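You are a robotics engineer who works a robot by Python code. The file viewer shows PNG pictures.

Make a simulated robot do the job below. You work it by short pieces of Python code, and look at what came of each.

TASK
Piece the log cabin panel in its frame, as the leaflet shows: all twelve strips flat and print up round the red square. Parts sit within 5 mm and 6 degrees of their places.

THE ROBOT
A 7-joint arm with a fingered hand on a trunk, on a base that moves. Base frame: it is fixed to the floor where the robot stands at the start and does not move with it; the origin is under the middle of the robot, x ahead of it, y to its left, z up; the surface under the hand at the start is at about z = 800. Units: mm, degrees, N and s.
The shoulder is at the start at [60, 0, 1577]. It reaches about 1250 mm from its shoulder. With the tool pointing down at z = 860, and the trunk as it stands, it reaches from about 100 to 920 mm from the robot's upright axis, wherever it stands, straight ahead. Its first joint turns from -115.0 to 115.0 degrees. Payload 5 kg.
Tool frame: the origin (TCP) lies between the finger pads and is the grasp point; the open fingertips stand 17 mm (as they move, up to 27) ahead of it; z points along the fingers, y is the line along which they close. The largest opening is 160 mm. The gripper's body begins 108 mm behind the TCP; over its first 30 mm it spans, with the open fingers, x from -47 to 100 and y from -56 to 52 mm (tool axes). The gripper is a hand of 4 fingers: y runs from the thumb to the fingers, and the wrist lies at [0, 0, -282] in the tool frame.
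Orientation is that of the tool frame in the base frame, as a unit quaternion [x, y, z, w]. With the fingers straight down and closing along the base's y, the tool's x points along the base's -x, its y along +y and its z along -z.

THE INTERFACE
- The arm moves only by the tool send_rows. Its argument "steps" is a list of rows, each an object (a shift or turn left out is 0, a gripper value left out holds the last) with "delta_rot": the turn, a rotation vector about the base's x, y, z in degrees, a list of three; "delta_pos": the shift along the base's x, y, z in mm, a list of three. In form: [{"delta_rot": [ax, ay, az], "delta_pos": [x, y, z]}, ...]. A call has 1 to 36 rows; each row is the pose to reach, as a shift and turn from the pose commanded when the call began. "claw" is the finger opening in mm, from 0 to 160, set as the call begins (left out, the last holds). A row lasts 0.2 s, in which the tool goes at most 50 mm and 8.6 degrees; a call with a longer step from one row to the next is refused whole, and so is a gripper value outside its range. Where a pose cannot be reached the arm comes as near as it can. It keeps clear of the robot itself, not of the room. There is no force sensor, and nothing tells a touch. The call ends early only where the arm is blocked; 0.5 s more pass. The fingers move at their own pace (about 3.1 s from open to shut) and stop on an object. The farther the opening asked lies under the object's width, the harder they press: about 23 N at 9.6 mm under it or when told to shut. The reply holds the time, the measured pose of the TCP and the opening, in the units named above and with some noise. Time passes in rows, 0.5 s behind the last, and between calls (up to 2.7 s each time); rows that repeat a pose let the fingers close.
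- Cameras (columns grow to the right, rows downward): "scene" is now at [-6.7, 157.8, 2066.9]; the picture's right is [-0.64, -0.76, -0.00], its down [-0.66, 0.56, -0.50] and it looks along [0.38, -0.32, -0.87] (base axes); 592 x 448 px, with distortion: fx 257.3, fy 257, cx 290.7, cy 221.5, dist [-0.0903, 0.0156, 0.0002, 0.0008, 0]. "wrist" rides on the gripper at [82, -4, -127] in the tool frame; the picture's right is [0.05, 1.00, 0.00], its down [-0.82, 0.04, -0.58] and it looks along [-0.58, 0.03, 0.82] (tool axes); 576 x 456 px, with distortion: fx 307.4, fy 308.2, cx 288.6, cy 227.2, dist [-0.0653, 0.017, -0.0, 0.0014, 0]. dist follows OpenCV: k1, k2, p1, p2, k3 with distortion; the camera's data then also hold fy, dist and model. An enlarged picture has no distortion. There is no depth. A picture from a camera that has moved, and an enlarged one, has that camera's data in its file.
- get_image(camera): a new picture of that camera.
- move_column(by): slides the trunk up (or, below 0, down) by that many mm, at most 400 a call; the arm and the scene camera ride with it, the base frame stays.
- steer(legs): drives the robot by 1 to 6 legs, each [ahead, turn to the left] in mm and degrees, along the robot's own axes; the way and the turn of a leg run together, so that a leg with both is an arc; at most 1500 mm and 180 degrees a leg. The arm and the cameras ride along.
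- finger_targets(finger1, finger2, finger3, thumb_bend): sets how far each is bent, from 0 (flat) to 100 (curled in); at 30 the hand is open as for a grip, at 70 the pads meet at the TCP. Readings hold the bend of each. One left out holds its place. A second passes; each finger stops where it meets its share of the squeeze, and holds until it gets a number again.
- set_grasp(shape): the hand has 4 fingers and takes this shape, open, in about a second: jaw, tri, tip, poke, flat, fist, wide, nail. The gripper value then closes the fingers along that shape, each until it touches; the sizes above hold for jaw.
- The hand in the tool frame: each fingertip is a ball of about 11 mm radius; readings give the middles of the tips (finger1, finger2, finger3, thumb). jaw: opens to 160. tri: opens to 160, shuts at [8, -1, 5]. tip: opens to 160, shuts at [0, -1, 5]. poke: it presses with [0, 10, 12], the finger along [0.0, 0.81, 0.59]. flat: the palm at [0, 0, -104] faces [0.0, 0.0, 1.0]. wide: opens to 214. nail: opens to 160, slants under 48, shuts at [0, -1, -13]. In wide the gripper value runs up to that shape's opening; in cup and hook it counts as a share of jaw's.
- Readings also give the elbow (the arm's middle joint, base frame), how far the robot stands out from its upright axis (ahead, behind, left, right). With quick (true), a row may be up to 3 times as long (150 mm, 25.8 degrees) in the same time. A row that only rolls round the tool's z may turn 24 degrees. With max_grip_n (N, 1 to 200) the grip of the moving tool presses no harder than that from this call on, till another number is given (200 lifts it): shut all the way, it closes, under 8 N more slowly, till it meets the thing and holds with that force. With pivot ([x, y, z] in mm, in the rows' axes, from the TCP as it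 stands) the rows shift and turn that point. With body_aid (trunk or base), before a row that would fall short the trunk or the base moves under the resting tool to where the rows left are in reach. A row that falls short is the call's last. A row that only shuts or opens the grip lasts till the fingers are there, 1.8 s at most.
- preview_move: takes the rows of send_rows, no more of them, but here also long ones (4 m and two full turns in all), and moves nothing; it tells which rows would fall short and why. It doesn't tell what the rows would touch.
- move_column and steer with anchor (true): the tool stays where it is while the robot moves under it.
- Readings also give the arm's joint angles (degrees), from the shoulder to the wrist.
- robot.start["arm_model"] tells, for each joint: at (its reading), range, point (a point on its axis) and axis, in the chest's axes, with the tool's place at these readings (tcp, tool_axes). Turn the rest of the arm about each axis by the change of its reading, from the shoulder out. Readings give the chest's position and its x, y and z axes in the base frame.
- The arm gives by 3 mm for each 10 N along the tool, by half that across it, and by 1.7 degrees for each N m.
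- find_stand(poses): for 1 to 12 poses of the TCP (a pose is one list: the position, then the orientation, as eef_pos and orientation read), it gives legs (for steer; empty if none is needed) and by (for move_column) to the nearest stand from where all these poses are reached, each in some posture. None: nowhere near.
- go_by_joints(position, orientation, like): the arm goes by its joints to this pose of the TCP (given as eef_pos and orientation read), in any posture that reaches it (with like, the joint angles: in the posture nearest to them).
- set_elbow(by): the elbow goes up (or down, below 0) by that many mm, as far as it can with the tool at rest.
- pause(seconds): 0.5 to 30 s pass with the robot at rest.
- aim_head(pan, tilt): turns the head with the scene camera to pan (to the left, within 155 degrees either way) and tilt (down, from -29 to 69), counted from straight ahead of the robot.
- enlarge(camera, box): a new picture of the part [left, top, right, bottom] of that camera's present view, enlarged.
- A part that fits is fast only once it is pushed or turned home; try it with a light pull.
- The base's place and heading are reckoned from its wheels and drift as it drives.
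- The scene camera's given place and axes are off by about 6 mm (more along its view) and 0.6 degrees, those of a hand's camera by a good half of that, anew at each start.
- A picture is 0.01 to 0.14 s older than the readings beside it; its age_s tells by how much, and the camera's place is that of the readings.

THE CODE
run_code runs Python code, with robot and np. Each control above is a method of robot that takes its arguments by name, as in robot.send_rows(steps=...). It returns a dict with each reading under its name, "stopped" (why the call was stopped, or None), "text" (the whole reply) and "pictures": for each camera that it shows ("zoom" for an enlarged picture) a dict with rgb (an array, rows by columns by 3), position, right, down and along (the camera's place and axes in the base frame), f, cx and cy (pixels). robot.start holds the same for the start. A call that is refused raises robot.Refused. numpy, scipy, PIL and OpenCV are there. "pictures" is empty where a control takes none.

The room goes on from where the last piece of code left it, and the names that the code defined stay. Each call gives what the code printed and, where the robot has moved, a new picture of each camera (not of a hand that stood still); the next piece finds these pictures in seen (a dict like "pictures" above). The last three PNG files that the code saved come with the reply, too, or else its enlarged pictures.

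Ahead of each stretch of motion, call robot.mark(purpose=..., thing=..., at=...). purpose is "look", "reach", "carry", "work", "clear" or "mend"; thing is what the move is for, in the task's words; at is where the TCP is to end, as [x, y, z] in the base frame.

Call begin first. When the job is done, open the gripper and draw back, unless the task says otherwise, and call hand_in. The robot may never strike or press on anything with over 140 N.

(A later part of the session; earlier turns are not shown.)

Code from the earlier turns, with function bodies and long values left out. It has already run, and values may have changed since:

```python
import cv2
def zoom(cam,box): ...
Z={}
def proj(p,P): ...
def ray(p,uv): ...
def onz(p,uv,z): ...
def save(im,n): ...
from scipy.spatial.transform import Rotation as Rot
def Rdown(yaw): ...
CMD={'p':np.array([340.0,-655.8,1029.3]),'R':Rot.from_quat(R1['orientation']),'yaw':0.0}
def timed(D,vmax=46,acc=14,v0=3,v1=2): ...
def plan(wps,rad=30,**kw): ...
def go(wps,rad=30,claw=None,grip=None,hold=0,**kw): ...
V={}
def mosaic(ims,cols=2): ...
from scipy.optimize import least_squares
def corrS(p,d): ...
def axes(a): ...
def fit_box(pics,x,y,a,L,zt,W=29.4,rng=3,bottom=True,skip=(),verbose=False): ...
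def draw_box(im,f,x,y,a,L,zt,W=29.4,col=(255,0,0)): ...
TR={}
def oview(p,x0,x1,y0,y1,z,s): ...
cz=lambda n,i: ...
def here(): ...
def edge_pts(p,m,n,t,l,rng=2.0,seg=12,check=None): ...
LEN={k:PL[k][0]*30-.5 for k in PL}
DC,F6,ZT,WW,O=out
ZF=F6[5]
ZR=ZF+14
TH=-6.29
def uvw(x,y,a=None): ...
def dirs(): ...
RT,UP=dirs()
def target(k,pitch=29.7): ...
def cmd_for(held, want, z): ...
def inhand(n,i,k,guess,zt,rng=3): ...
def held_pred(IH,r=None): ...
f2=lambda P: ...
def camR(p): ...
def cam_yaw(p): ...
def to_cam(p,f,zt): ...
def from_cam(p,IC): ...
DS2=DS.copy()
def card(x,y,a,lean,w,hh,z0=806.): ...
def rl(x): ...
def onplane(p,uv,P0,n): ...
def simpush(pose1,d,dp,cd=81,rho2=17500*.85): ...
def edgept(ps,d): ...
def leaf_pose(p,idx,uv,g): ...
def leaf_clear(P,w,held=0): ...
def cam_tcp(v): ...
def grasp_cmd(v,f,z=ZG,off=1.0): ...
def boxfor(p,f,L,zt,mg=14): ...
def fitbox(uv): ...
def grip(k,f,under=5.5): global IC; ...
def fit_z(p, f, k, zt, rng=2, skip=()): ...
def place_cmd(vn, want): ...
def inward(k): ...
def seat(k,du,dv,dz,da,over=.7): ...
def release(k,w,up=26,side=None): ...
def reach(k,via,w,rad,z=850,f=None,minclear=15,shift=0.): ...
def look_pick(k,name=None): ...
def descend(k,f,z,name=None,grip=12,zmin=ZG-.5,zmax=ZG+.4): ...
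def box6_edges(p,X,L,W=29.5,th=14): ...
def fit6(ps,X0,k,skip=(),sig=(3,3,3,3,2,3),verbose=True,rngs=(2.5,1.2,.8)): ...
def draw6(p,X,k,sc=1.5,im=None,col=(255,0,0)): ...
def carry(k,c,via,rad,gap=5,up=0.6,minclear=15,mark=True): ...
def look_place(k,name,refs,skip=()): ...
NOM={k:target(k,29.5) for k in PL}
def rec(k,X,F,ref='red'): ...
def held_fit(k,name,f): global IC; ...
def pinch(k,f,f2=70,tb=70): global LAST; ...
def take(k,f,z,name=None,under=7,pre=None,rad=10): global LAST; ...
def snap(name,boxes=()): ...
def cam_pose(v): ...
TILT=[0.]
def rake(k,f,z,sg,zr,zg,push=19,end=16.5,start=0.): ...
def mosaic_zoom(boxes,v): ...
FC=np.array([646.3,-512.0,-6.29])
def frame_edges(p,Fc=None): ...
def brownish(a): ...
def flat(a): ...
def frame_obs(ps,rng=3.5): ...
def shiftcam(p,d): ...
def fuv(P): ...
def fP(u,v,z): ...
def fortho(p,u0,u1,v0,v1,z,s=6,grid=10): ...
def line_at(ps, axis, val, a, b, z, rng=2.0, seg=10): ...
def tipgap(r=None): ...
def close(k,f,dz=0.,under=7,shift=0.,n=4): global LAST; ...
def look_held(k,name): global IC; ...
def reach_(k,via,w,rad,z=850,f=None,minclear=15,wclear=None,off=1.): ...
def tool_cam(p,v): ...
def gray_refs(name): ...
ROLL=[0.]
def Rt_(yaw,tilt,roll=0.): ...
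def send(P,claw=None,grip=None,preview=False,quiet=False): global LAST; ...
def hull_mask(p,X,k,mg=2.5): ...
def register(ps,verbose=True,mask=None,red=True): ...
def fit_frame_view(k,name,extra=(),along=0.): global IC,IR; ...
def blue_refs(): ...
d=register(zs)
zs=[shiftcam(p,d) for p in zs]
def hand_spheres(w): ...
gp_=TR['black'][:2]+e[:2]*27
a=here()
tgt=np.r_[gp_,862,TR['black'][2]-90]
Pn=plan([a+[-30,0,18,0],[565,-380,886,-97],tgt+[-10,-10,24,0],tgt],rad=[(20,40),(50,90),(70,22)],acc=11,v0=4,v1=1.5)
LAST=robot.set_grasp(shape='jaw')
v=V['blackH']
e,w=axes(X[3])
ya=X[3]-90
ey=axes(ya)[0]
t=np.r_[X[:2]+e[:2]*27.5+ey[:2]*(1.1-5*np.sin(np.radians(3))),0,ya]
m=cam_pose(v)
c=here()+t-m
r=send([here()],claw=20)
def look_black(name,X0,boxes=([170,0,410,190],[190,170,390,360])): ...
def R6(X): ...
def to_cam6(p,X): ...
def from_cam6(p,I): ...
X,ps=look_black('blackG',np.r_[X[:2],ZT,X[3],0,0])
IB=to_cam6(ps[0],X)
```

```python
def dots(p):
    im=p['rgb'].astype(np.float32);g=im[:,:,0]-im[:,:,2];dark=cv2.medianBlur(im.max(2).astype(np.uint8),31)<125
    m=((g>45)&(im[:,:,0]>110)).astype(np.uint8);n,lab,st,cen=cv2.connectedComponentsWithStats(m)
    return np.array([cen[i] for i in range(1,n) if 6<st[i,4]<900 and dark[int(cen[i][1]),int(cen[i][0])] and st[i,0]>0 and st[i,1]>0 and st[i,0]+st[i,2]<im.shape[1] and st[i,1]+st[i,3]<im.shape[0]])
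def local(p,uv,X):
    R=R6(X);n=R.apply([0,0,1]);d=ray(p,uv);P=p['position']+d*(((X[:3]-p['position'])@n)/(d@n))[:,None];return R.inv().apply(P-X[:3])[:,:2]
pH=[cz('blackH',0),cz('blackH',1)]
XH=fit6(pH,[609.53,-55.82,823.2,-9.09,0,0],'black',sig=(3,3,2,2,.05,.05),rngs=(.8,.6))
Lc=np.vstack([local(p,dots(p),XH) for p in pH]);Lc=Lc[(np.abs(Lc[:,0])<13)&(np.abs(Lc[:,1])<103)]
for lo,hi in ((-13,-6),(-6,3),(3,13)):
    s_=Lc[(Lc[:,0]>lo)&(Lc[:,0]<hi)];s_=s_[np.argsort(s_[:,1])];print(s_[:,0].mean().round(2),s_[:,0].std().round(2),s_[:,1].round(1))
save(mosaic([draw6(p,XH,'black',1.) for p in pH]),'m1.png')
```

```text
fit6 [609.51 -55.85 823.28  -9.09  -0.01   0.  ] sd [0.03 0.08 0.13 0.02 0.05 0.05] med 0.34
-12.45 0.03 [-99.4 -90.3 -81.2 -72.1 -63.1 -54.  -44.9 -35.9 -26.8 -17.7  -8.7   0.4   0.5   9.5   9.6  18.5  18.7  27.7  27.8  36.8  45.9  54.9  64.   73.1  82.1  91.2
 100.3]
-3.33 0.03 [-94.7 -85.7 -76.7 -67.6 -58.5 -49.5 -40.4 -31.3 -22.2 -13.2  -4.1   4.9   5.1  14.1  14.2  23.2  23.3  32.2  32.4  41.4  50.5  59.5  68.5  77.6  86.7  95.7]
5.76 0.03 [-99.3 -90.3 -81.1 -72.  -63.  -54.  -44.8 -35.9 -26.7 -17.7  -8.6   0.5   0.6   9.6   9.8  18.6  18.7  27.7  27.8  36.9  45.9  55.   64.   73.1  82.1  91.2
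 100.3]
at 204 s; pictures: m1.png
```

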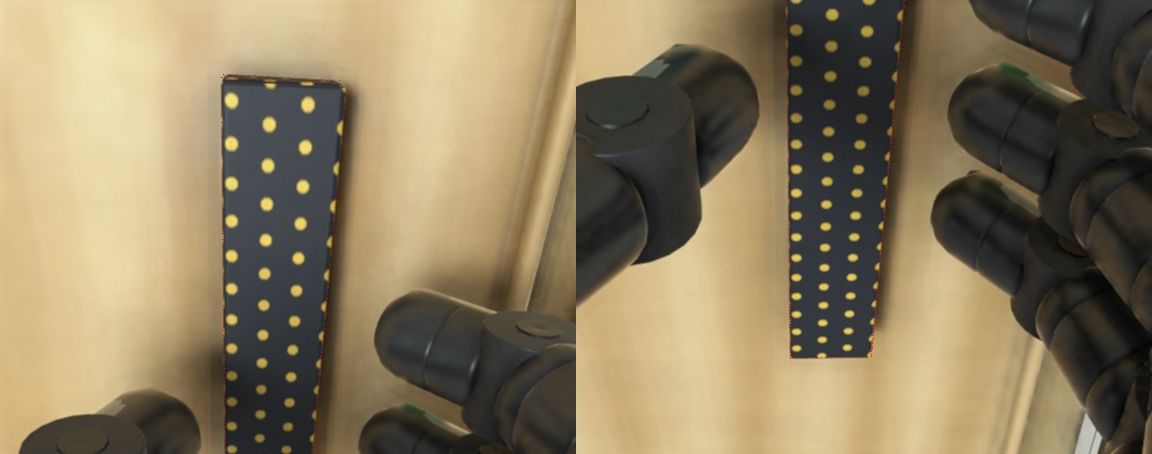

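```python
for p,nms in ((pH[0],('e+b','e+')),(pH[1],('e-',)),(pH[0],('w+','w-')),(pH[1],('w+','w-'))):
    for nm in nms:
        m,n,t,l,face=box6_edges(p,XH,209.5)[nm];pts=edge_pts(p,m,n,t,l,rng=1.2,seg=5)
        if pts: print(nm,((onz(p,np.array(pts),m[2])-m)@n).round(2)[:12])
Y0=0.47
LAT=np.array([[x,Y0+9.078*(k+o),0] for x,o in ((-12.45,0),(-3.33,.5),(5.76,0)) for k in range(-12,13) if abs(9.078*(k+o))<102])
def fit_dots(ps,X0,verbose=True):
    X=np.array(X0,float);D=[dots(p) for p in ps]
    for it in range(4):
        ob=[]
        for p,uv in zip(ps,D):
            if not len(uv): continue
            l=local(p,uv,X);dd=np.linalg.norm(l[:,None]-LAT[None,:,:2],axis=2);j=dd.argmin(1);ok=dd.min(1)<(4.2 if it<2 else .7);ob.append((p,uv[ok],LAT[j[ok]]))
        s_=least_squares(lambda x:np.concatenate([(proj(p,x[:3]+R6(x).apply(L_))-uv).ravel() for p,uv,L_ in ob if len(uv)])/.4,X,loss='cauchy');X=s_.x
    if verbose: print('dots',sum(len(o[1]) for o in ob),X,'med px',(np.median(np.abs(s_.fun))*.4).round(2),'sd',np.sqrt(np.diag(np.linalg.inv(s_.jac.T@s_.jac))))
    return X
print(fit_dots(pH,XH))
X=fit_dots(ps,np.r_[X[:2],ZT,X[3],0,0]);IB=to_cam6(ps[0],X);save(mosaic([draw6(p,X,'black',1.) for p in ps[:2]]),'m1.png')
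m=cam_pose(V['blackG']);print(Rdown(m[3]).inv().apply(X[:3]-m[:3]))
```

```text
e+b [0.01 0.01 0.06 0.01 0.01]
e+ [0.71 0.71 0.71 0.76 0.71]
e- [0.04 0.19 0.19 0.44 0.14]
w+ [-0.1   0.   -0.2   0.05 -0.25  0.05  0.    0.    0.05 -0.15  0.   -0.05]
w- [-0.11 -0.56 -0.06 -0.56 -0.06  0.09 -0.01 -0.01 -0.01 -0.11 -0.01 -0.11]
w+ [ 0.01 -0.09  0.01 -0.14  0.01 -0.14  0.01 -0.09  0.01 -0.04 -0.05  0.  ]
w- [-0.36 -0.86 -0.36 -0.11 -0.41 -0.06 -0.01 -0.06  0.09 -0.26 -0.06 -0.41]
dots 80 [609.51 -55.92 823.15  -9.1   -0.04   0.22] med px 0.08 sd [0.01 0.05 0.09 0.01 0.05 0.23]
[609.51 -55.92 823.15  -9.1   -0.04   0.22]
dots 66 [609.43 -57.09 822.84  -8.69  -0.02   0.64] med px 0.07 sd [0.01 0.03 0.06 0.01 0.04 0.18]
[-26.51   0.29   7.63]
at 204 s; pictures: m1.png
```

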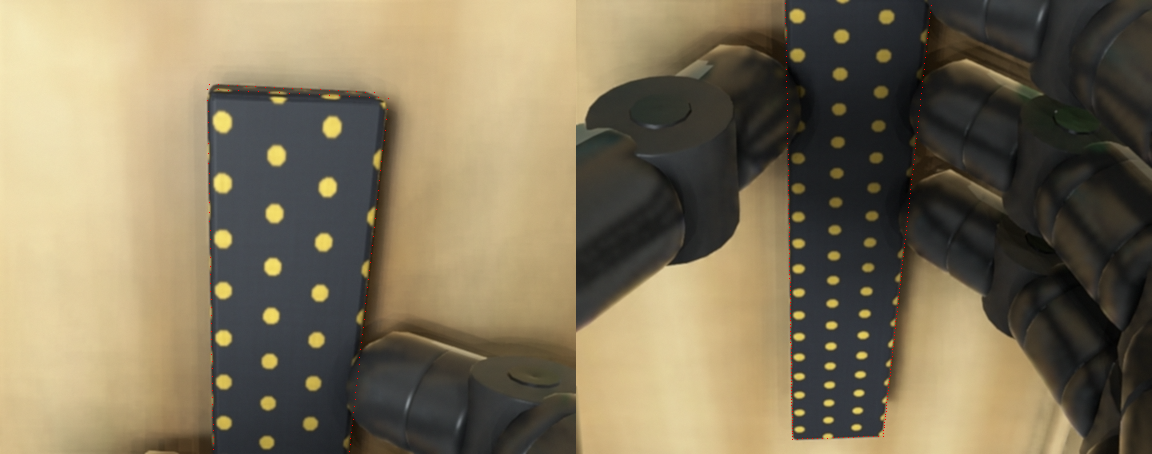

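```python
IC=to_cam(ps[0],X[[0,1,3]],X[2]);NOM['black']=np.r_[fP(0,-89.5,0)[:2],TH]
want=np.r_[fP(0,-91,0)[:2],TH];c=place_cmd('blackG',want);c[2]=ZR+7.6+8.3;a=here()
near=c-UP*3.7+[0,0,3,0]
Pn=plan([a+[-3,0,56,0],near+[0,0,34,0],near],rad=[(30,70),(80,26)],acc=9,v0=1.5,v1=.7)
cl=leaf_clear(Pn,30);pv=send(Pn,preview=True);print(c,len(Pn),cl,pv)
def black_view(name):
    global IB
    v=snap(name,([170,0,410,190],[190,170,390,360],[100,0,330,182],[300,0,576,218],[180,230,420,420],[120,100,300,242]));ps=[cz(name,i) for i in range(6)]
    X=fit_dots(ps[:2],from_cam6(ps[0],IB),False);IB=to_cam6(ps[0],X)
    d=register(ps,mask=(X,'black'));ps=[shiftcam(p,d) for p in ps];v['reg']=ps;X=from_cam6(ps[0],IB)
    B=X[:3]+R6(X).apply([[i*14.75,j*104.75,-14] for j in (1,-1) for i in (1,-1)]);print('dyaw',round(X[3]-TH,2),'pitch,roll',X[4:6],'bottom corners u,v,h');print(np.c_[fuv(B),B[:,2]-ZF])
    save(mosaic([draw6(p,X,'black',1.) for p in ps[:2]]),'m1.png');return X,ps
if cl[0]>15 and pv.startswith('every'):
    robot.mark(purpose='carry',thing='black strip',at=[float(x) for x in c[:3]])
    r=send(Pn);print(r['fingertips']);X,ps=black_view('kk1')
```

```text
[ 558.67 -475.68  851.25  -96.76] 17 (np.float64(52.8), array([614., -30., 830., -99.])) every row is in reach
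rows 17 t 207.4 cmd [ 555.  -475.3  854.2  -96.8] meas-cmd [1.1 0.9 0.3] rot [ 0.01 -0.25 -0.29] w 20.0 tips [0.4, 19.9, 5.8] [0.5, -23.5, 3.4] stopped None
[[30.0, 21.2, 6.7], [0.4, 19.9, 5.8], [-30.3, 20.2, 7.5], [0.5, -23.5, 3.4]]
cam shift [ 0.13 -0.67 -0.14  0.   -0.01 -0.02] sd [0.26 0.28 0.36] {'Bo': (25, -0.0), 'Li': (15, 0.12), 'Rf': (4, -0.57), 'Ro': (22, 0.05)}
dyaw -10.17 pitch,roll [1.56 1.42] bottom corners u,v,h
[[-103.81  -77.65   16.29]
 [-109.02 -106.68   17.02]
 [ 102.3  -114.76   10.58]
 [  97.09 -143.79   11.31]]
at 207 s; pictures: scene, wrist, m1.png
```

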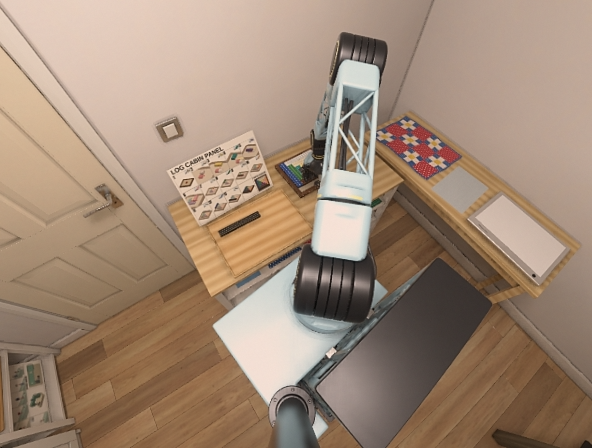

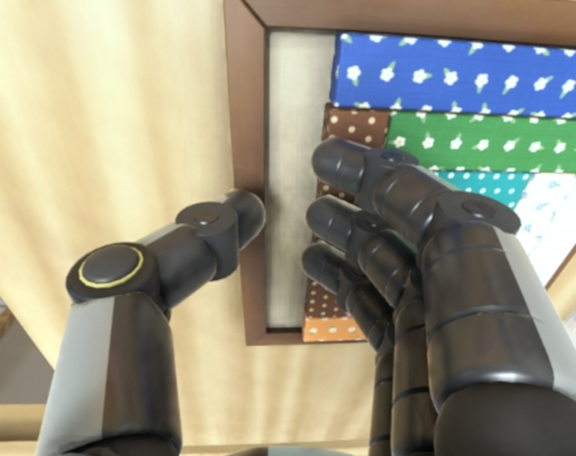

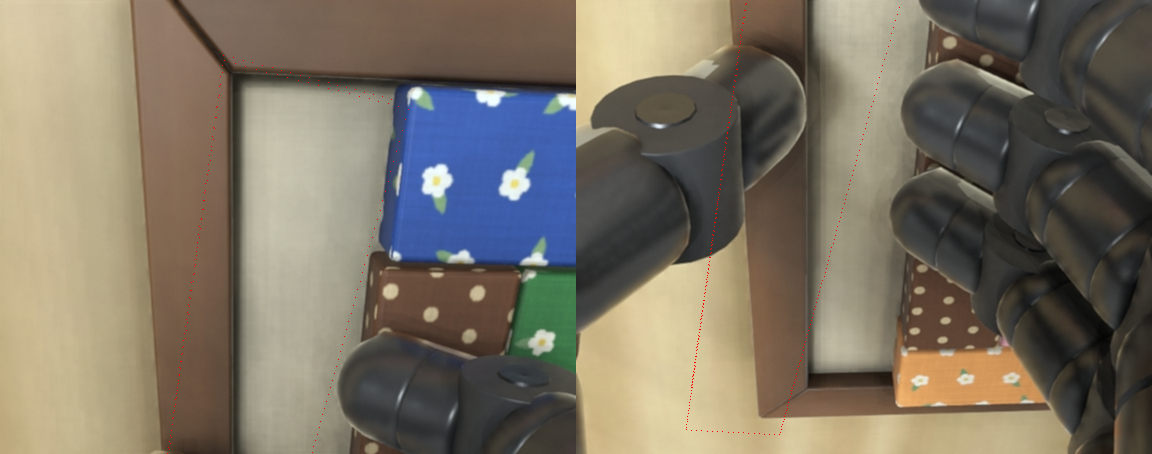

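```python
Z['t3']=zoom('scene',[205,195,285,256]);p=corrS(Z['t3'],DS2)
f=fit_box([p],609.5,-56,-9,LEN['black'],ZT,rng=7,verbose=True);print(f)
im,fo=oview(p,520,720,-200,100,ZT,3);draw_box(im,fo,*f,LEN['black'],ZT);save(im,'m1.png')
```

```text
edge offsets {'e+': 0.3, 'e+b': 0.2, 'e-': 0.3, 'w+': 0.15, 'w+b': -0.2, 'w-': -0.1}
[608.7  -52.43  -8.23]
at 207 s; pictures: m1.png
```

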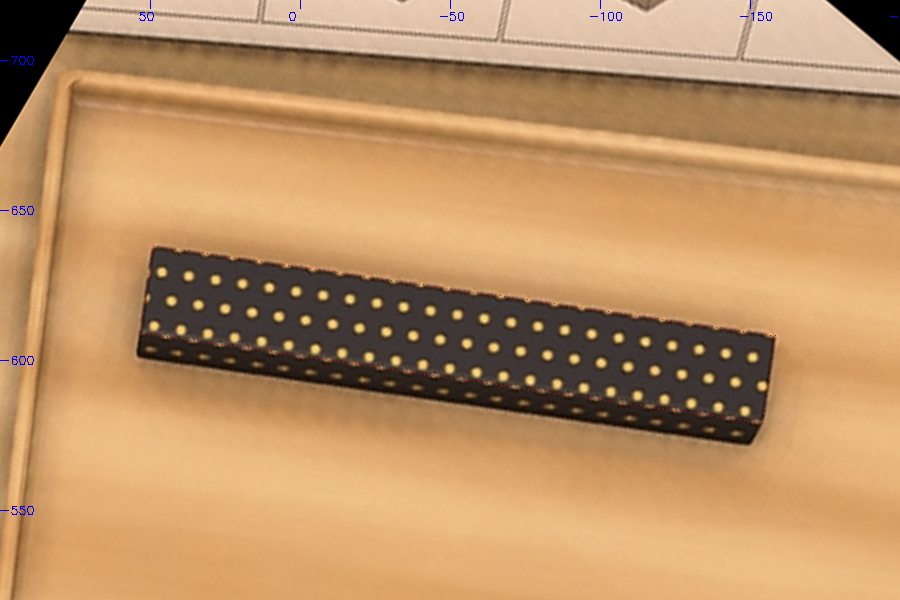

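```python
TR['black']=np.array([609.4,-56.0,-8.7])
def slot(name):
    v=snap(name,([170,0,410,190],[230,240,390,367],[100,0,330,182],[300,0,576,218],[180,230,420,420]));ps=[cz(name,i) for i in range(5)]
    d=register(ps);ps=[shiftcam(p,d) for p in ps];v['reg']=ps
    print('wall',line_at(ps[:2],'v',-105.5,-100,100,ZF+5,1.5,16).round(1))
    print('blue top edge',line_at(ps[:1],'v',-74.3,-102,-77,ZR,1.2,7).round(1),'foot',line_at(ps[:1],'v',-74.3,-102,-77,ZF,1.5,7).round(1))
    print('brown left foot',line_at(ps[:1],'v',-75,-72,-58,ZF,1.8,4).round(1),'right foot',line_at(ps[1:2],'v',-75,35,72,ZF,1.8,9).round(1),'orange foot',line_at(ps[1:2],'v',-75.3,77,102,ZF,2,7).round(1))
    m=cam_pose(v)[:3]+d[:3];T=m+v['Rt'].apply(np.array(v['r']['fingertips']));print('tips u,v,h');print(np.c_[fuv(T),T[:,2]-ZF])
    save(mosaic([fortho(ps[0],-112,-40,-115,-55,ZF,8,5),fortho(ps[1],40,112,-115,-55,ZF,8,5)]),'m1.png');return T
T=slot('s1')
```

```text
cam shift [ 0.29 -0.55  0.11  0.05 -0.01 -0.06] sd [0.25 0.33 0.52] {'Bf': (38, 0.5), 'Bo': (40, -0.06), 'Li': (20, 0.03), 'Rf': (4, -0.69), 'Ro': (24, 0.1)}
wall [-106.3 -106.3 -105.2 -105.2 -105.3 -105.3 -105.4 -105.4 -105.4]
blue top edge [-73.6 -73.7 -73.4] foot [-73.7 -73.9 -73.6]
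brown left foot [-75.5 -75.5 -75.5] right foot [-76.5 -75.2 -75.2 -75.2] orange foot [-75.5 -75.8 -75.8]
tips u,v,h
[[ -56.48  -72.38   27.09]
 [ -26.9   -74.12   27.9 ]
 [   3.8   -74.14   26.2 ]
 [ -27.58 -117.58   27.84]]
at 207 s; pictures: m1.png
```

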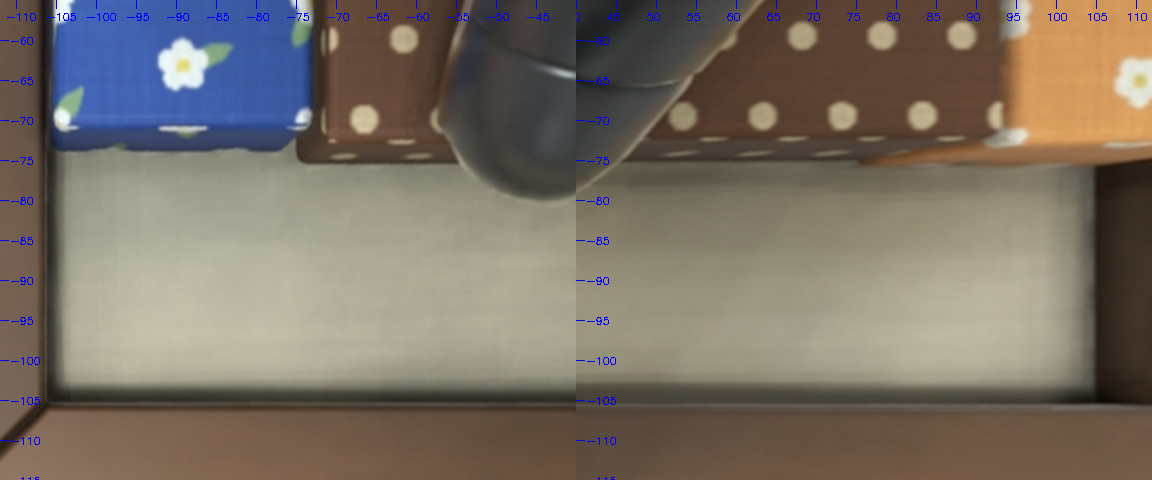

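```python
a=here();Tm=T[:3].mean(0);u0,v0=fuv(Tm)[0];h0=Tm[2]-ZF
def tipsat(u,v_,h_): return a+RT*(u-u0)+UP*(v_-v0)+[0,0,h_-h0+1.1,.6]
TILT[0]=0.
robot.mark(purpose='work',thing='orange and brown strips',at=[float(x) for x in tipsat(59,-82,15.5)[:3]])
r=go([tipsat(59,-91.5,29),tipsat(59,-91.5,15.5),tipsat(59,-82,15.5)],rad=[(25,8),(3,3)],acc=4,v0=3,v1=.7);print(r['fingertips'])
v=snap('s2',([200,0,440,190],[230,80,400,215]));ps=[cz('s2',i) for i in range(2)]+mosaic_zoom([[100,0,330,182],[300,0,576,218],[150,180,420,394]],v)
d=register(ps);ps=[shiftcam(p,d) for p in ps]
print('brown foot',line_at(ps[:1],'v',-74.3,-25,18,ZF,2,7).round(1),'wall',line_at(ps[:1],'v',-105.5,-25,40,ZF+5,1.5,12).round(1))
save(mosaic([fortho(ps[0],-40,60,-115,-40,ZF,6,5),fortho(ps[4],40,140,-125,-50,ZF,6,5)]),'m1.png')
```

```text
rows 11 t 210.1 cmd [ 537.2 -559.4  843.8  -96.2] meas-cmd [-1.4  1.5  1.1] rot [-0.09 -0.24  0.16] w 20.2 tips [0.4, 19.9, 5.8] [0.5, -23.5, 3.4] stopped None
[[30.1, 19.7, 6.4], [0.4, 19.9, 5.8], [-30.0, 19.0, 5.7], [0.5, -23.5, 3.4]]
cam shift [-0.69 -2.87 -1.59 -0.01  0.   -0.04] sd [0.31 1.23 1.18] {'Bi': (33, -1.07), 'Bo': (28, 0.04), 'Rf': (1, 0.14), 'Ro': (4, -0.02)}
brown foot [-75.  -74.9 -74.8 -74.7 -74.7 -74.6] wall [-104.4 -104.4 -104.4 -104.5 -104.3]
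at 210 s; pictures: scene, wrist, m1.png
```

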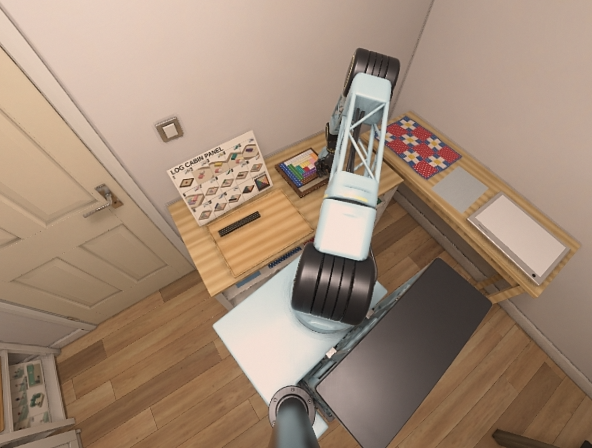

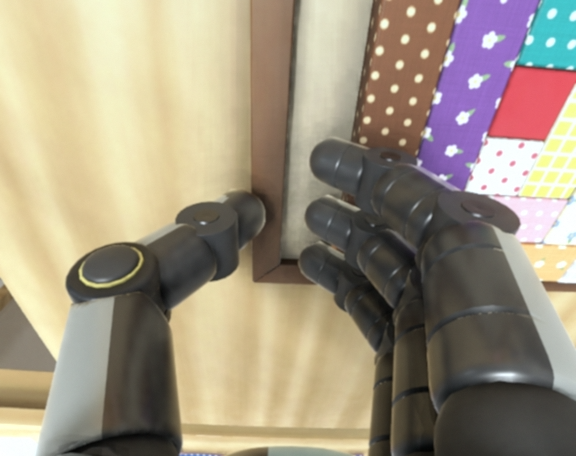

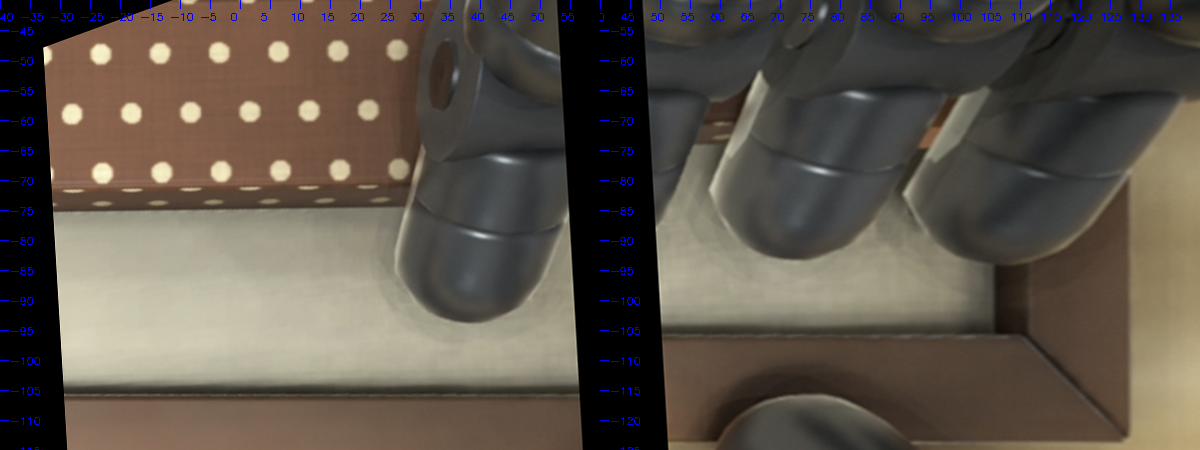

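```python
robot.mark(purpose='work',thing='brown strip',at=[float(x) for x in tipsat(-31,-81.5,15.5)[:3]])
r=go([tipsat(59,-90,15.5),tipsat(-31,-90,15.5),tipsat(-31,-81.3,15.5)],rad=[(4,8),(8,4)],acc=5,v0=3,v1=.7);print(r['fingertips'])
T=slot('s3')
```

```text
rows 10 t 212.6 cmd [ 547.8 -470.   843.8  -96.2] meas-cmd [0.  1.1 0.6] rot [-0.09 -0.24  0.16] w 20.6 tips [0.4, 19.9, 5.8] [0.5, -23.5, 3.4] stopped None
[[30.1, 19.7, 6.4], [0.4, 19.9, 5.8], [-30.1, 20.0, 6.3], [0.5, -23.5, 3.4]]
cam shift [ -1.22   4.84 -10.87  -2.49  -0.     0.24] sd [0.22 0.53 1.13] {'Bi': (37, -0.18), 'Bo': (46, 0.05), 'Li': (14, 0.16), 'Rf': (6, -1.9), 'Ro': (24, 0.12), 'Lo': (6, -0.12)}
wall [-105.4 -105.3 -105.2 -106.1 -106.  -105.9 -105.9 -105.8 -105.7]
blue top edge [-74.9 -75.2 -73.3] foot [-73.9 -73.9 -73.5]
brown left foot [-74.  -74.  -73.8] right foot [-75.2 -75.1 -74.9 -74.8] orange foot [-74.2 -74.5 -73.9]
tips u,v,h
[[ -66.45  -85.29    5.35]
 [ -36.75  -84.94    5.99]
 [  -6.25  -84.68    5.52]
 [ -36.63 -128.35    8.2 ]]
at 213 s; pictures: scene, wrist, m1.png
```

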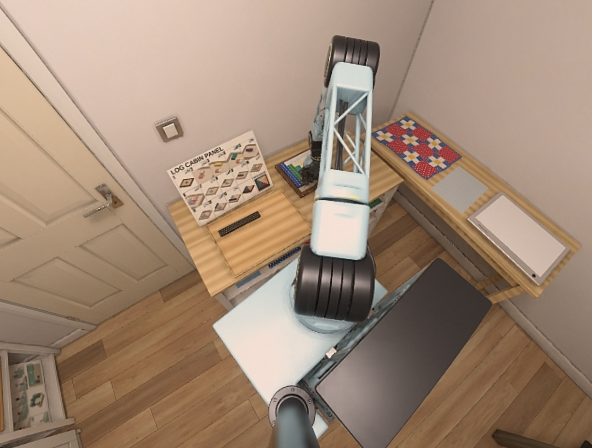

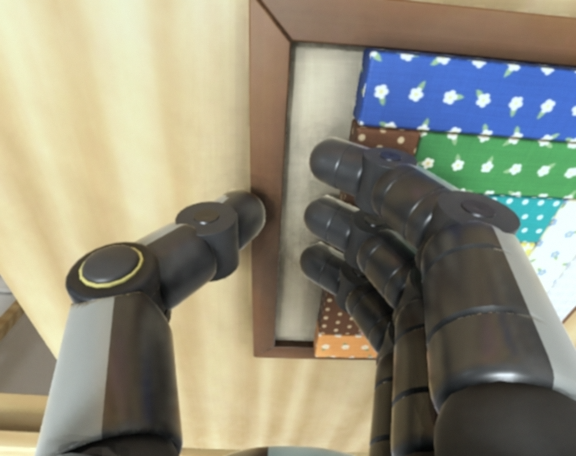

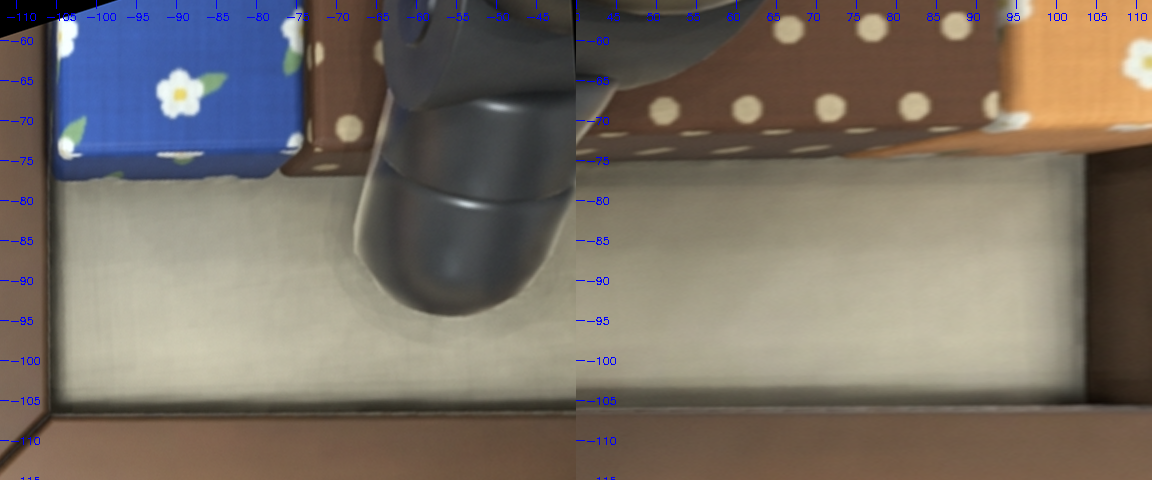

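```python
import inspect
print(here(), TILT, ROLL, TR['black'], NOM['black'], RT, UP, FC)
r=robot.get_image(camera='scene')
print(r['text'])
```

```text
[ 547.78 -469.97  843.79  -96.16] [0.0] [0.0] [609.4 -56.   -8.7] [ 557.34 -502.19   -6.29] [-0.11 -0.99  0.    0.  ] [ 0.99 -0.11  0.    0.  ] [ 646.3  -512.     -6.29]
taken
at 213 s; pictures: none, as the robot has not moved
```

```python
h=here()
ax=np.array([np.sin(np.radians(8.7)),np.cos(np.radians(8.7))])
tgt=TR['black'][:2]+27.5*ax
print(tgt)
w1=h-5*UP; w1[2]=h[2]+6
w2=h-6*UP; w2[2]=888
wps=[w1,w2,[570,-200,890,-98],[tgt[0],tgt[1],884,-98.7],[tgt[0],tgt[1],862,-98.7]]
P=plan(wps,rad=25)
print(len(P));print(P.round(1))
print(leaf_clear(P,42))
TILT[0]=-3.
print(send(P,preview=True))
print(LAST['gripper_width'],LAST['fingertips'])
print(V['blackH']['cmd'],cam_pose(V['blackH']))
```

```text
[613.56 -28.82]
15
[[ 544.1 -469.6  852.3  -96.2]
 [ 542.2 -468.8  874.4  -96.2]
 [ 544.9 -439.8  888.2  -96.4]
 [ 549.5 -396.1  888.5  -96.7]
 [ 554.1 -352.1  888.9  -97. ]
 [ 558.7 -308.2  889.2  -97.3]
 [ 563.3 -264.2  889.5  -97.6]
 [ 567.9 -220.3  889.8  -97.9]
 [ 575.9 -176.9  889.2  -98.1]
 [ 586.8 -134.1  887.7  -98.3]
 [ 597.2  -93.2  886.3  -98.4]
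 [ 605.4  -60.7  885.1  -98.6]
 [ 611.3  -37.6  880.8  -98.7]
 [ 613.4  -29.4  868.4  -98.7]
 [ 613.6  -28.8  862.   -98.7]]
(np.float64(63.2), array([614., -29., 862., -99.]))
every row is in reach
20.6 [[30.1, 19.7, 6.4], [0.4, 19.9, 5.8], [-30.1, 20.0, 6.3], [0.5, -23.5, 3.4]]
(array([614.6 , -29.68, 862.  ]), -99.17194396247156) [615.57 -28.07 863.17 -99.28]
at 213 s; pictures: scene, wrist
```

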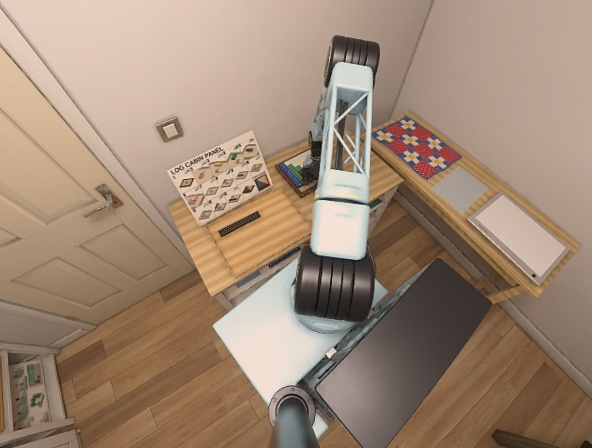

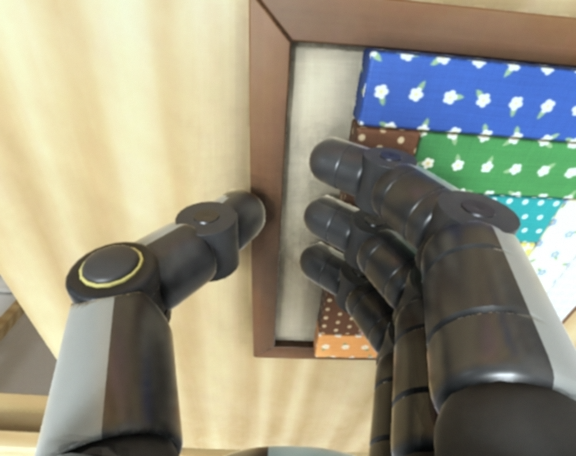

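```python
TILT[0]=0.
robot.mark(purpose='clear',thing='strips in the frame',at=[542,-469,882])
w2[2]=882
go([w1,w2],rad=6)
TILT[0]=-3.
robot.mark(purpose='mend',thing='black strip (new grip after it slipped)',at=[613.6,-28.8,826])
go([[555,-350,892,-97],[570,-200,890,-98],[tgt[0],tgt[1],884,-98.7],[tgt[0],tgt[1],862,-98.7]],rad=25,claw=41)
v=snap('blackH2',[[150,0,430,222],[170,170,410,360]]);ps=[cz('blackH2',i) for i in range(2)]
X0=np.array([609.4,-56.0,ZT,-8.7,0,0])
X=fit6(ps,X0,'black',skip=('e+b','w+b','w-b'),sig=(3,3,1,2,.3,.5));print(X)
Xd=fit_dots(ps,X)
save(mosaic([draw6(p,Xd,'black',1.) for p in ps]),'m1.png')
print(cam_pose(v),here())
```

```text
rows 4 t 213.7 cmd [ 541.8 -469.3  882.   -96.2] meas-cmd [0.7 0.2 0. ] rot [-0.18 -0.31  0.16] w 20.1 tips [-0.3, 19.9, 6.9] [0.5, -23.5, 3.4] stopped None
rows 14 t 217.0 cmd [613.6 -28.8 862.  -98.7] meas-cmd [-0.7  0.1  0. ] rot [-0.19 -0.16 -0.15] w 40.3 tips [-0.3, 31.3, 6.1] [-0.4, -33.4, 4.5] stopped None
fit6 [610.62 -54.83 822.24  -8.54  -0.2    0.3 ] sd [0.06 0.36 0.24 0.03 0.16 0.47] med 0.38
[610.62 -54.83 822.24  -8.54  -0.2    0.3 ]
dots 78 [610.6  -55.03 822.13  -8.56  -0.11   0.07] med px 0.08 sd [0.01 0.04 0.09 0.02 0.05 0.24]
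[613.3  -29.63 860.86 -98.72] [613.56 -28.82 862.   -98.7 ]
at 217 s; pictures: scene, wrist, m1.png
```

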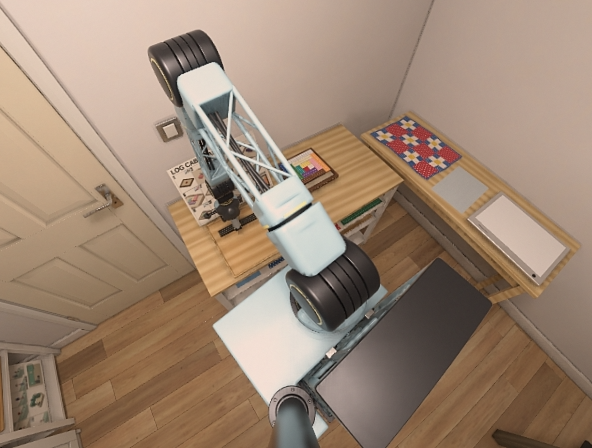

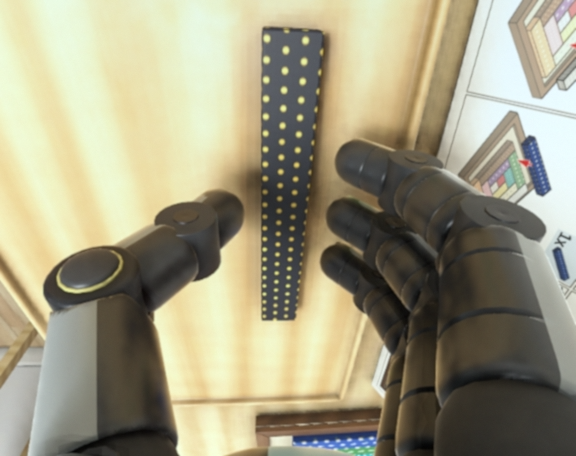

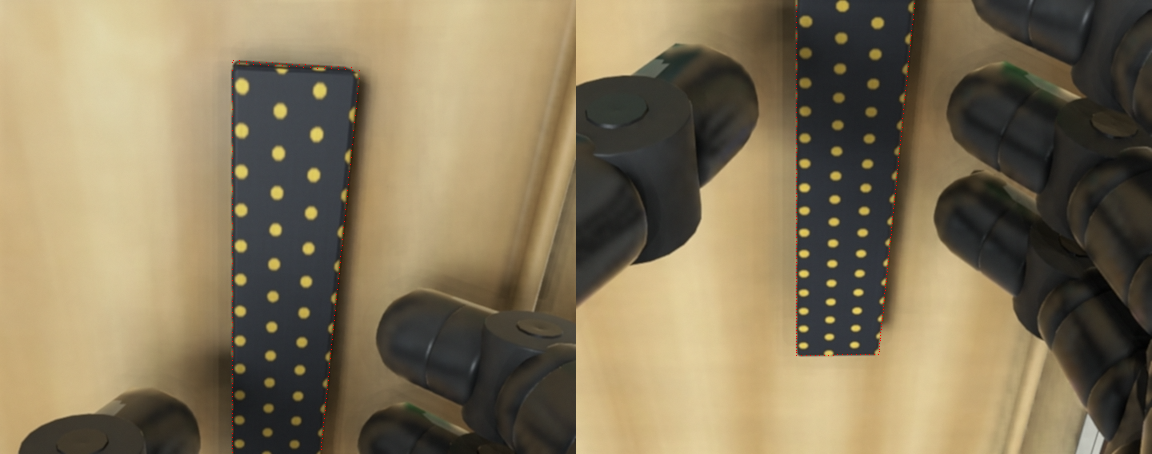

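```python
a=np.radians(8.56);ax=np.array([np.sin(a),np.cos(a)]);ey=np.array([np.cos(a),-np.sin(a)])
t=Xd[:2]+27.5*ax+0.85*ey
m=cam_pose(v);c=here().copy();c[:2]+=t-m[:2];c[3]+=(-98.56-m[3]);c[2]=825.3
print(c)
go([c],claw=41)
go([c+[0,0,0.01,0]],claw=18,grip=14,hold=2)
print(LAST['fingertips'],tipgap())
v=snap('blackG2',[[170,0,410,190],[190,170,390,360]]);ps=[cz('blackG2',i) for i in range(2)]
Xg=fit_dots(ps,Xd);m=cam_pose(v);print(m)
T=m[:3]+v['Rt'].apply(np.array(v['r']['fingertips']));print('tips in strip frame');print(R6(Xg).inv().apply(T-Xg[:3]))
save(mosaic([draw6(p,Xg,'black',1.) for p in ps]),'m1.png')
```

```text
[615.8  -27.15 825.3  -98.54]
rows 4 t 218.1 cmd [615.8 -27.2 825.3 -98.5] meas-cmd [ 0.4 -0.1  0.5] rot [-0.1  -0.08 -0.31] w 40.4 tips [-0.3, 31.3, 6.1] [-0.4, -33.4, 4.5] stopped None
rows 3 t 219.4 cmd [615.8 -27.2 825.3 -98.5] meas-cmd [ 0.3 -0.1  0.1] rot [-0.19 -0.15 -0.23] w 26.4 tips [0.1, 22.0, 6.3] [0.5, -25.1, 3.5] stopped None
[[30.3, 22.9, 5.4], [0.1, 22.0, 6.3], [-29.6, 23.5, 6.1], [0.5, -25.1, 3.5]] 25.1
dots 68 [609.31 -53.67 823.92  -8.52   0.07  -0.14] med px 0.08 sd [0.01 0.04 0.06 0.01 0.04 0.17]
[614.72 -25.73 826.07 -98.71]
tips in strip frame
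[[ 24.5   58.62  -2.19]
 [ 23.52  28.42  -3.01]
 [ 24.88  -1.28  -2.61]
 [-23.66  29.02  -2.72]]
at 219 s; pictures: scene, wrist, m1.png
```

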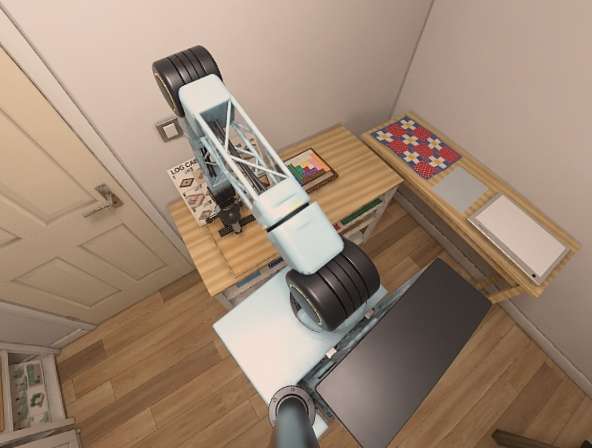

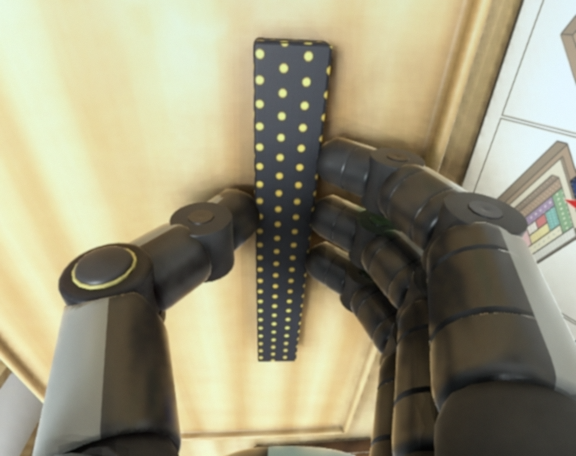

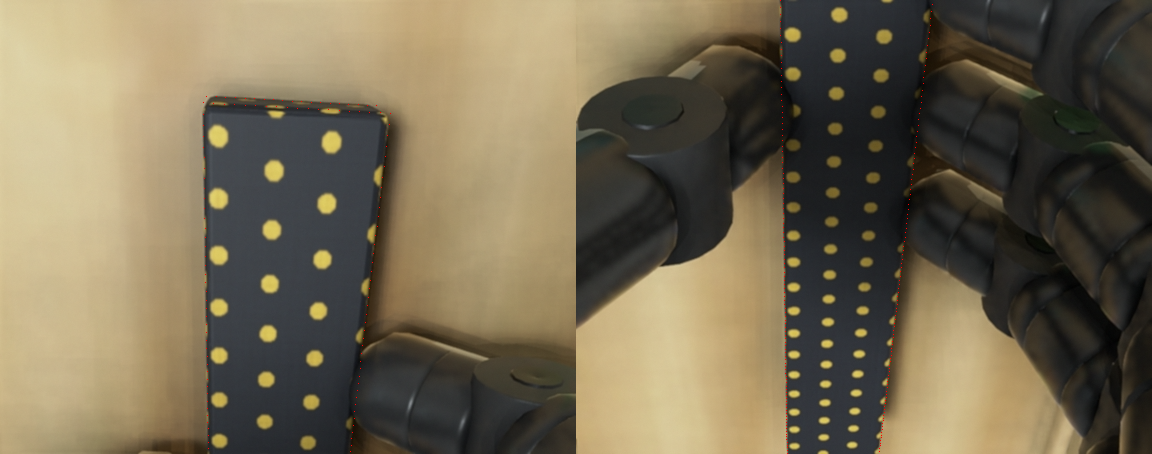

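```python
IB=to_cam6(ps[0],Xg);IB0=IB.copy() if hasattr(IB,'copy') else IB
robot.mark(purpose='carry',thing='black strip',at=[558.7,-475.7,852])
c=here().copy()
go([c+[-3,0,40,0]],acc=250) if 'acc' in inspect.signature(timed).parameters else go([c+[-3,0,40,0]])
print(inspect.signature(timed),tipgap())
v=snap('blackL2',[[170,0,410,190],[190,170,390,360]]);ps=[cz('blackL2',i) for i in range(2)]
Xl=fit_dots(ps,from_cam6(ps[0],IB));m=cam_pose(v);print(m)
T=m[:3]+v['Rt'].apply(np.array(v['r']['fingertips']));print('tips in strip frame');print(R6(Xl).inv().apply(T-Xl[:3]))
save(mosaic([draw6(p,Xl,'black',1.) for p in ps]),'m1.png')
```

```text
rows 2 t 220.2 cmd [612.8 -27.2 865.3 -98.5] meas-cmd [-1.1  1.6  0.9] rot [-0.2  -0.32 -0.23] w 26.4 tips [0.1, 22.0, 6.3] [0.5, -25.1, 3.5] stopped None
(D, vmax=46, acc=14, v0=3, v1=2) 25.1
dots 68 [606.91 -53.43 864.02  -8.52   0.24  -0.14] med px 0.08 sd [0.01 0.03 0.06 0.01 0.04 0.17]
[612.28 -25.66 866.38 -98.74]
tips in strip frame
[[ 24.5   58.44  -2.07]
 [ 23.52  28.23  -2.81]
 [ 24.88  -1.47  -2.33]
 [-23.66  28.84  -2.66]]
at 220 s; pictures: scene, wrist, m1.png
```

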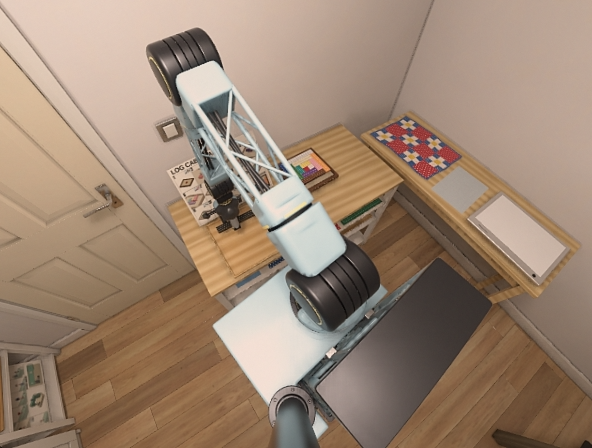

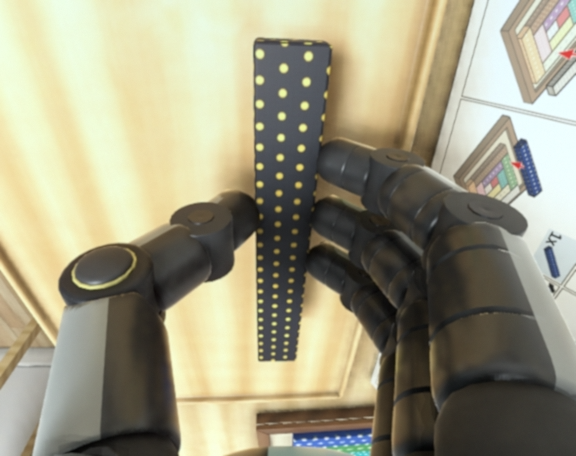

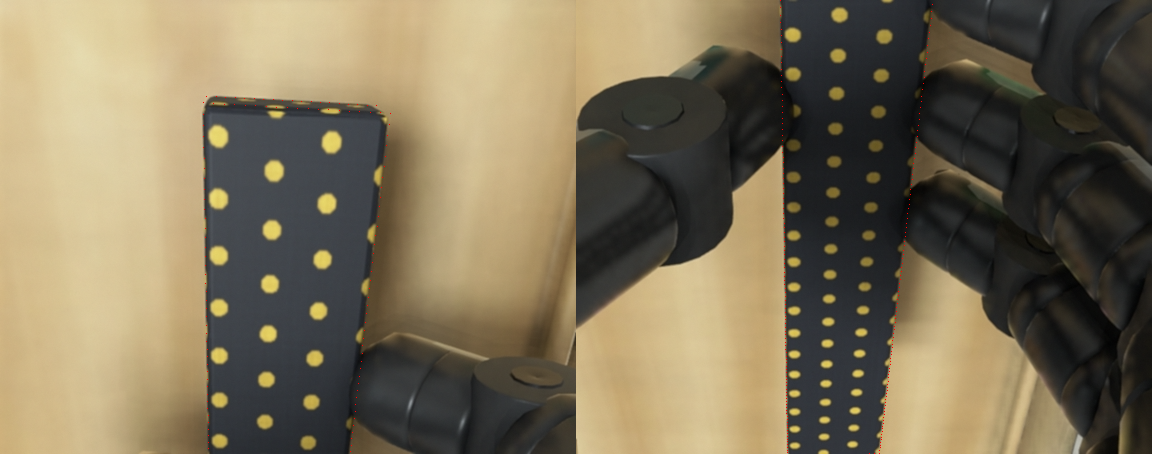

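```python
IB=to_cam6(ps[0],Xl)
want=np.r_[FC[:2]+UP[:2]*(-90.0),TH]
da=want[2]-Xl[3]
tcp=want[:2]+Rot.from_euler('z',da,degrees=True).apply(np.r_[m[:2]-Xl[:2],0])[:2]
hv=np.r_[tcp,858,here()[3]+da];print(hv)
wps=[[595,-90,876,-98.2],[562,-400,876,-96.6],[hv[0],hv[1],873,hv[3]],hv]
P=plan(wps,rad=20,vmax=40,acc=10);print(len(P),leaf_clear(P,28));print(send(P,preview=True))
send(P)
print(tipgap())
DROP=('Bi',)
X,ps=black_view('blackP1')
```

```text
[ 561.13 -474.19  858.    -96.31]
16 (np.float64(71.8), array([613., -27., 865., -99.]))
every row is in reach
rows 16 t 223.9 cmd [ 561.1 -474.2  858.   -96.3] meas-cmd [ 2.2 -0.  -0.2] rot [ 0.09 -0.17 -0.42] w 26.3 tips [0.1, 22.0, 6.3] [0.5, -25.1, 3.5] stopped None
25.1
cam shift [ 0.29 -0.35  0.26 -0.01 -0.03  0.01] sd [0.29 0.25 0.38] {'Bo': (45, -0.01), 'Li': (15, -0.13), 'Ro': (16, -0.05), 'Lo': (2, 0.74)}
dyaw -0.15 pitch,roll [0.54 0.27] bottom corners u,v,h
[[-105.46  -72.88   20.99]
 [-105.54 -102.38   21.12]
 [ 104.03  -73.43   19.02]
 [ 103.95 -102.93   19.16]]
at 224 s; pictures: scene, wrist, m1.png
```

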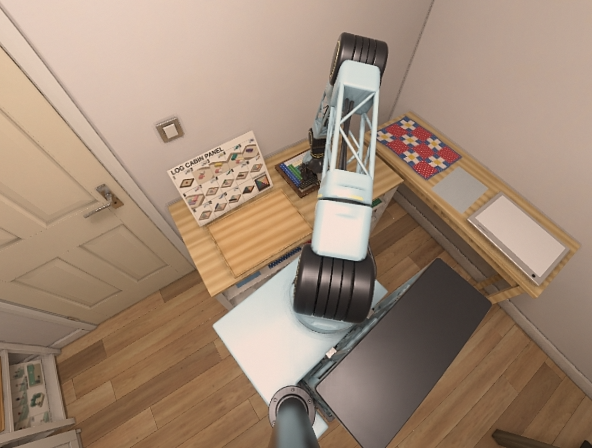

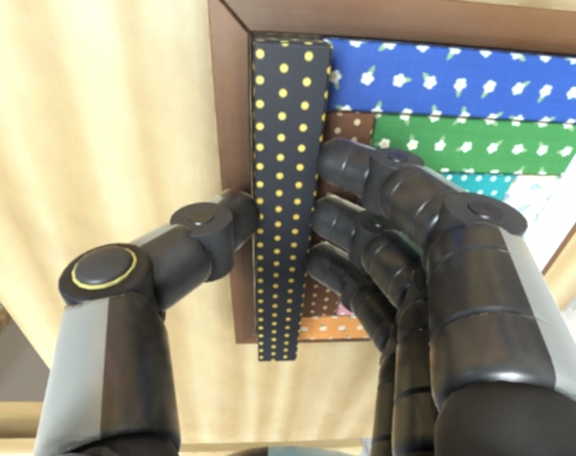

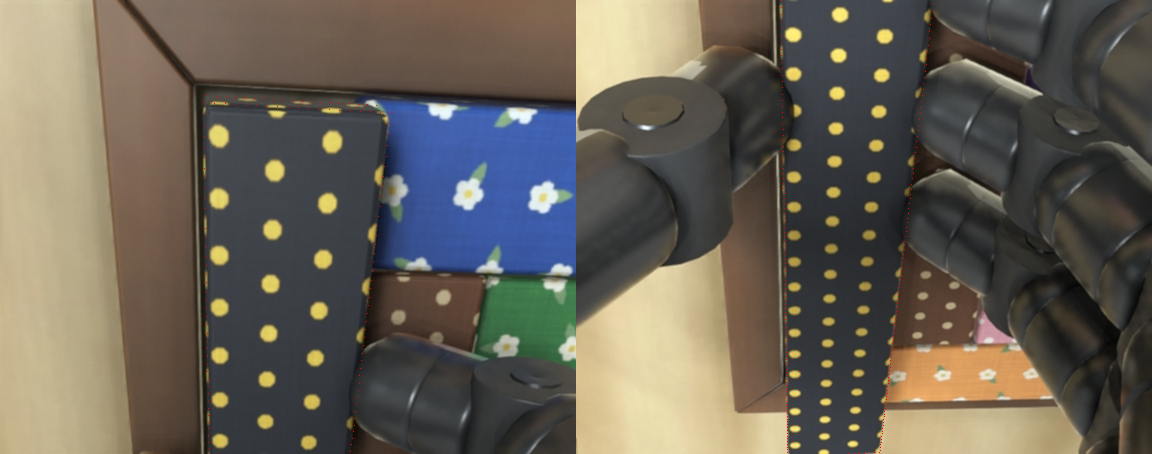

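```python
def predict(name,X,yaw,tilt,roll):
    v=V[name];p=v['reg'][0]
    d=p['position']-cz(name,0)['position']
    m=cam_pose(v)[:3]+d
    dR=Rt_(yaw,tilt,roll)*CMD['R'].inv()
    B=X[:3]+R6(X).apply([[i*14.75,j*104.75,-14] for j in (1,-1) for i in (1,-1)])
    T=m+v['Rt'].apply(np.array(v['r']['fingertips']))
    f=lambda Q:np.c_[fuv(m+dR.apply(Q-m)),(m+dR.apply(Q-m))[:,2]-ZF]
    return f(B),f(T)
yw=here()[3]+0.1
B,T=predict('blackP1',X,yw,-3.2,6.0);print(B,T,sep='\n')
du=102.8-B[2:,0].mean();dv=-75.4-B[[0,2],1].mean();dh=8.0-B[2:,2].mean();print(du,dv,dh)
print(B+[du,dv,dh],T+[du,dv,dh],sep='\n')
```

```text
[[-106.77  -73.42   29.12]
 [-106.62 -102.92   29.15]
 [ 101.37  -72.37    5.3 ]
 [ 101.52 -101.87    5.34]]
[[ -58.83  -64.4    35.26]
 [ -29.45  -64.17   31.63]
 [   0.11  -62.69   28.76]
 [ -29.84 -111.36   31.73]]
1.3559334298065693 -2.507571087668339 2.6788629322501265
[[-105.42  -75.92   31.8 ]
 [-105.26 -105.42   31.83]
 [ 102.72  -74.88    7.98]
 [ 102.88 -104.38    8.02]]
[[ -57.47  -66.91   37.94]
 [ -28.09  -66.68   34.31]
 [   1.47  -65.2    31.44]
 [ -28.49 -113.86   34.41]]
at 224 s; pictures: none, as the robot has not moved
```

```python
yw=here()[3]-0.19
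B,T=predict('blackP1',X,yw,-3.2,6.0)
du=102.8-B[2:,0].mean();dv=-75.4-B[[0,2],1].mean();dh=8.0-B[2:,2].mean();print(du,dv,dh);print(B+[du,dv,dh])
c=here().copy()+du*RT+dv*UP;c[2]+=dh;c[3]=yw
TILT[0]=-3.2;ROLL[0]=6.0
h0=here().copy()
P=np.array([h0+(c-h0)*np.array([f1,f1,f2,f1]) for f1,f2 in ((.7,.6),(1,1),(1,1),(1,1))])
send(P)
X,ps=black_view('blackP2')
```

```text
1.3607245060135682 -2.3752072825699884 2.6788629322501265
[[-105.34  -75.4    31.8 ]
 [-105.34 -104.9    31.83]
 [ 102.8   -75.4     7.98]
 [ 102.8  -104.9     8.02]]
rows 4 t 225.2 cmd [ 558.6 -475.3  860.7  -96.5] meas-cmd [ 1.2 -0.4 -1.3] rot [-0.37  0.07 -0.01] w 26.0 tips [0.1, 22.0, 6.3] [0.5, -25.1, 3.5] stopped None
cam shift [-0.46 -0.44 -0.16  0.02 -0.01 -0.01] sd [0.26 0.31 0.33] {'Bo': (47, 0.01), 'Lf': (20, 2.15), 'Ro': (17, 0.03), 'Lo': (10, -0.13)}
dyaw 0.23 pitch,roll [5.63 0.04] bottom corners u,v,h
[[-104.56  -76.48   29.6 ]
 [-104.44 -105.98   29.62]
 [ 103.93  -75.66    9.05]
 [ 104.05 -105.16    9.07]]
at 225 s; pictures: scene, wrist, m1.png
```

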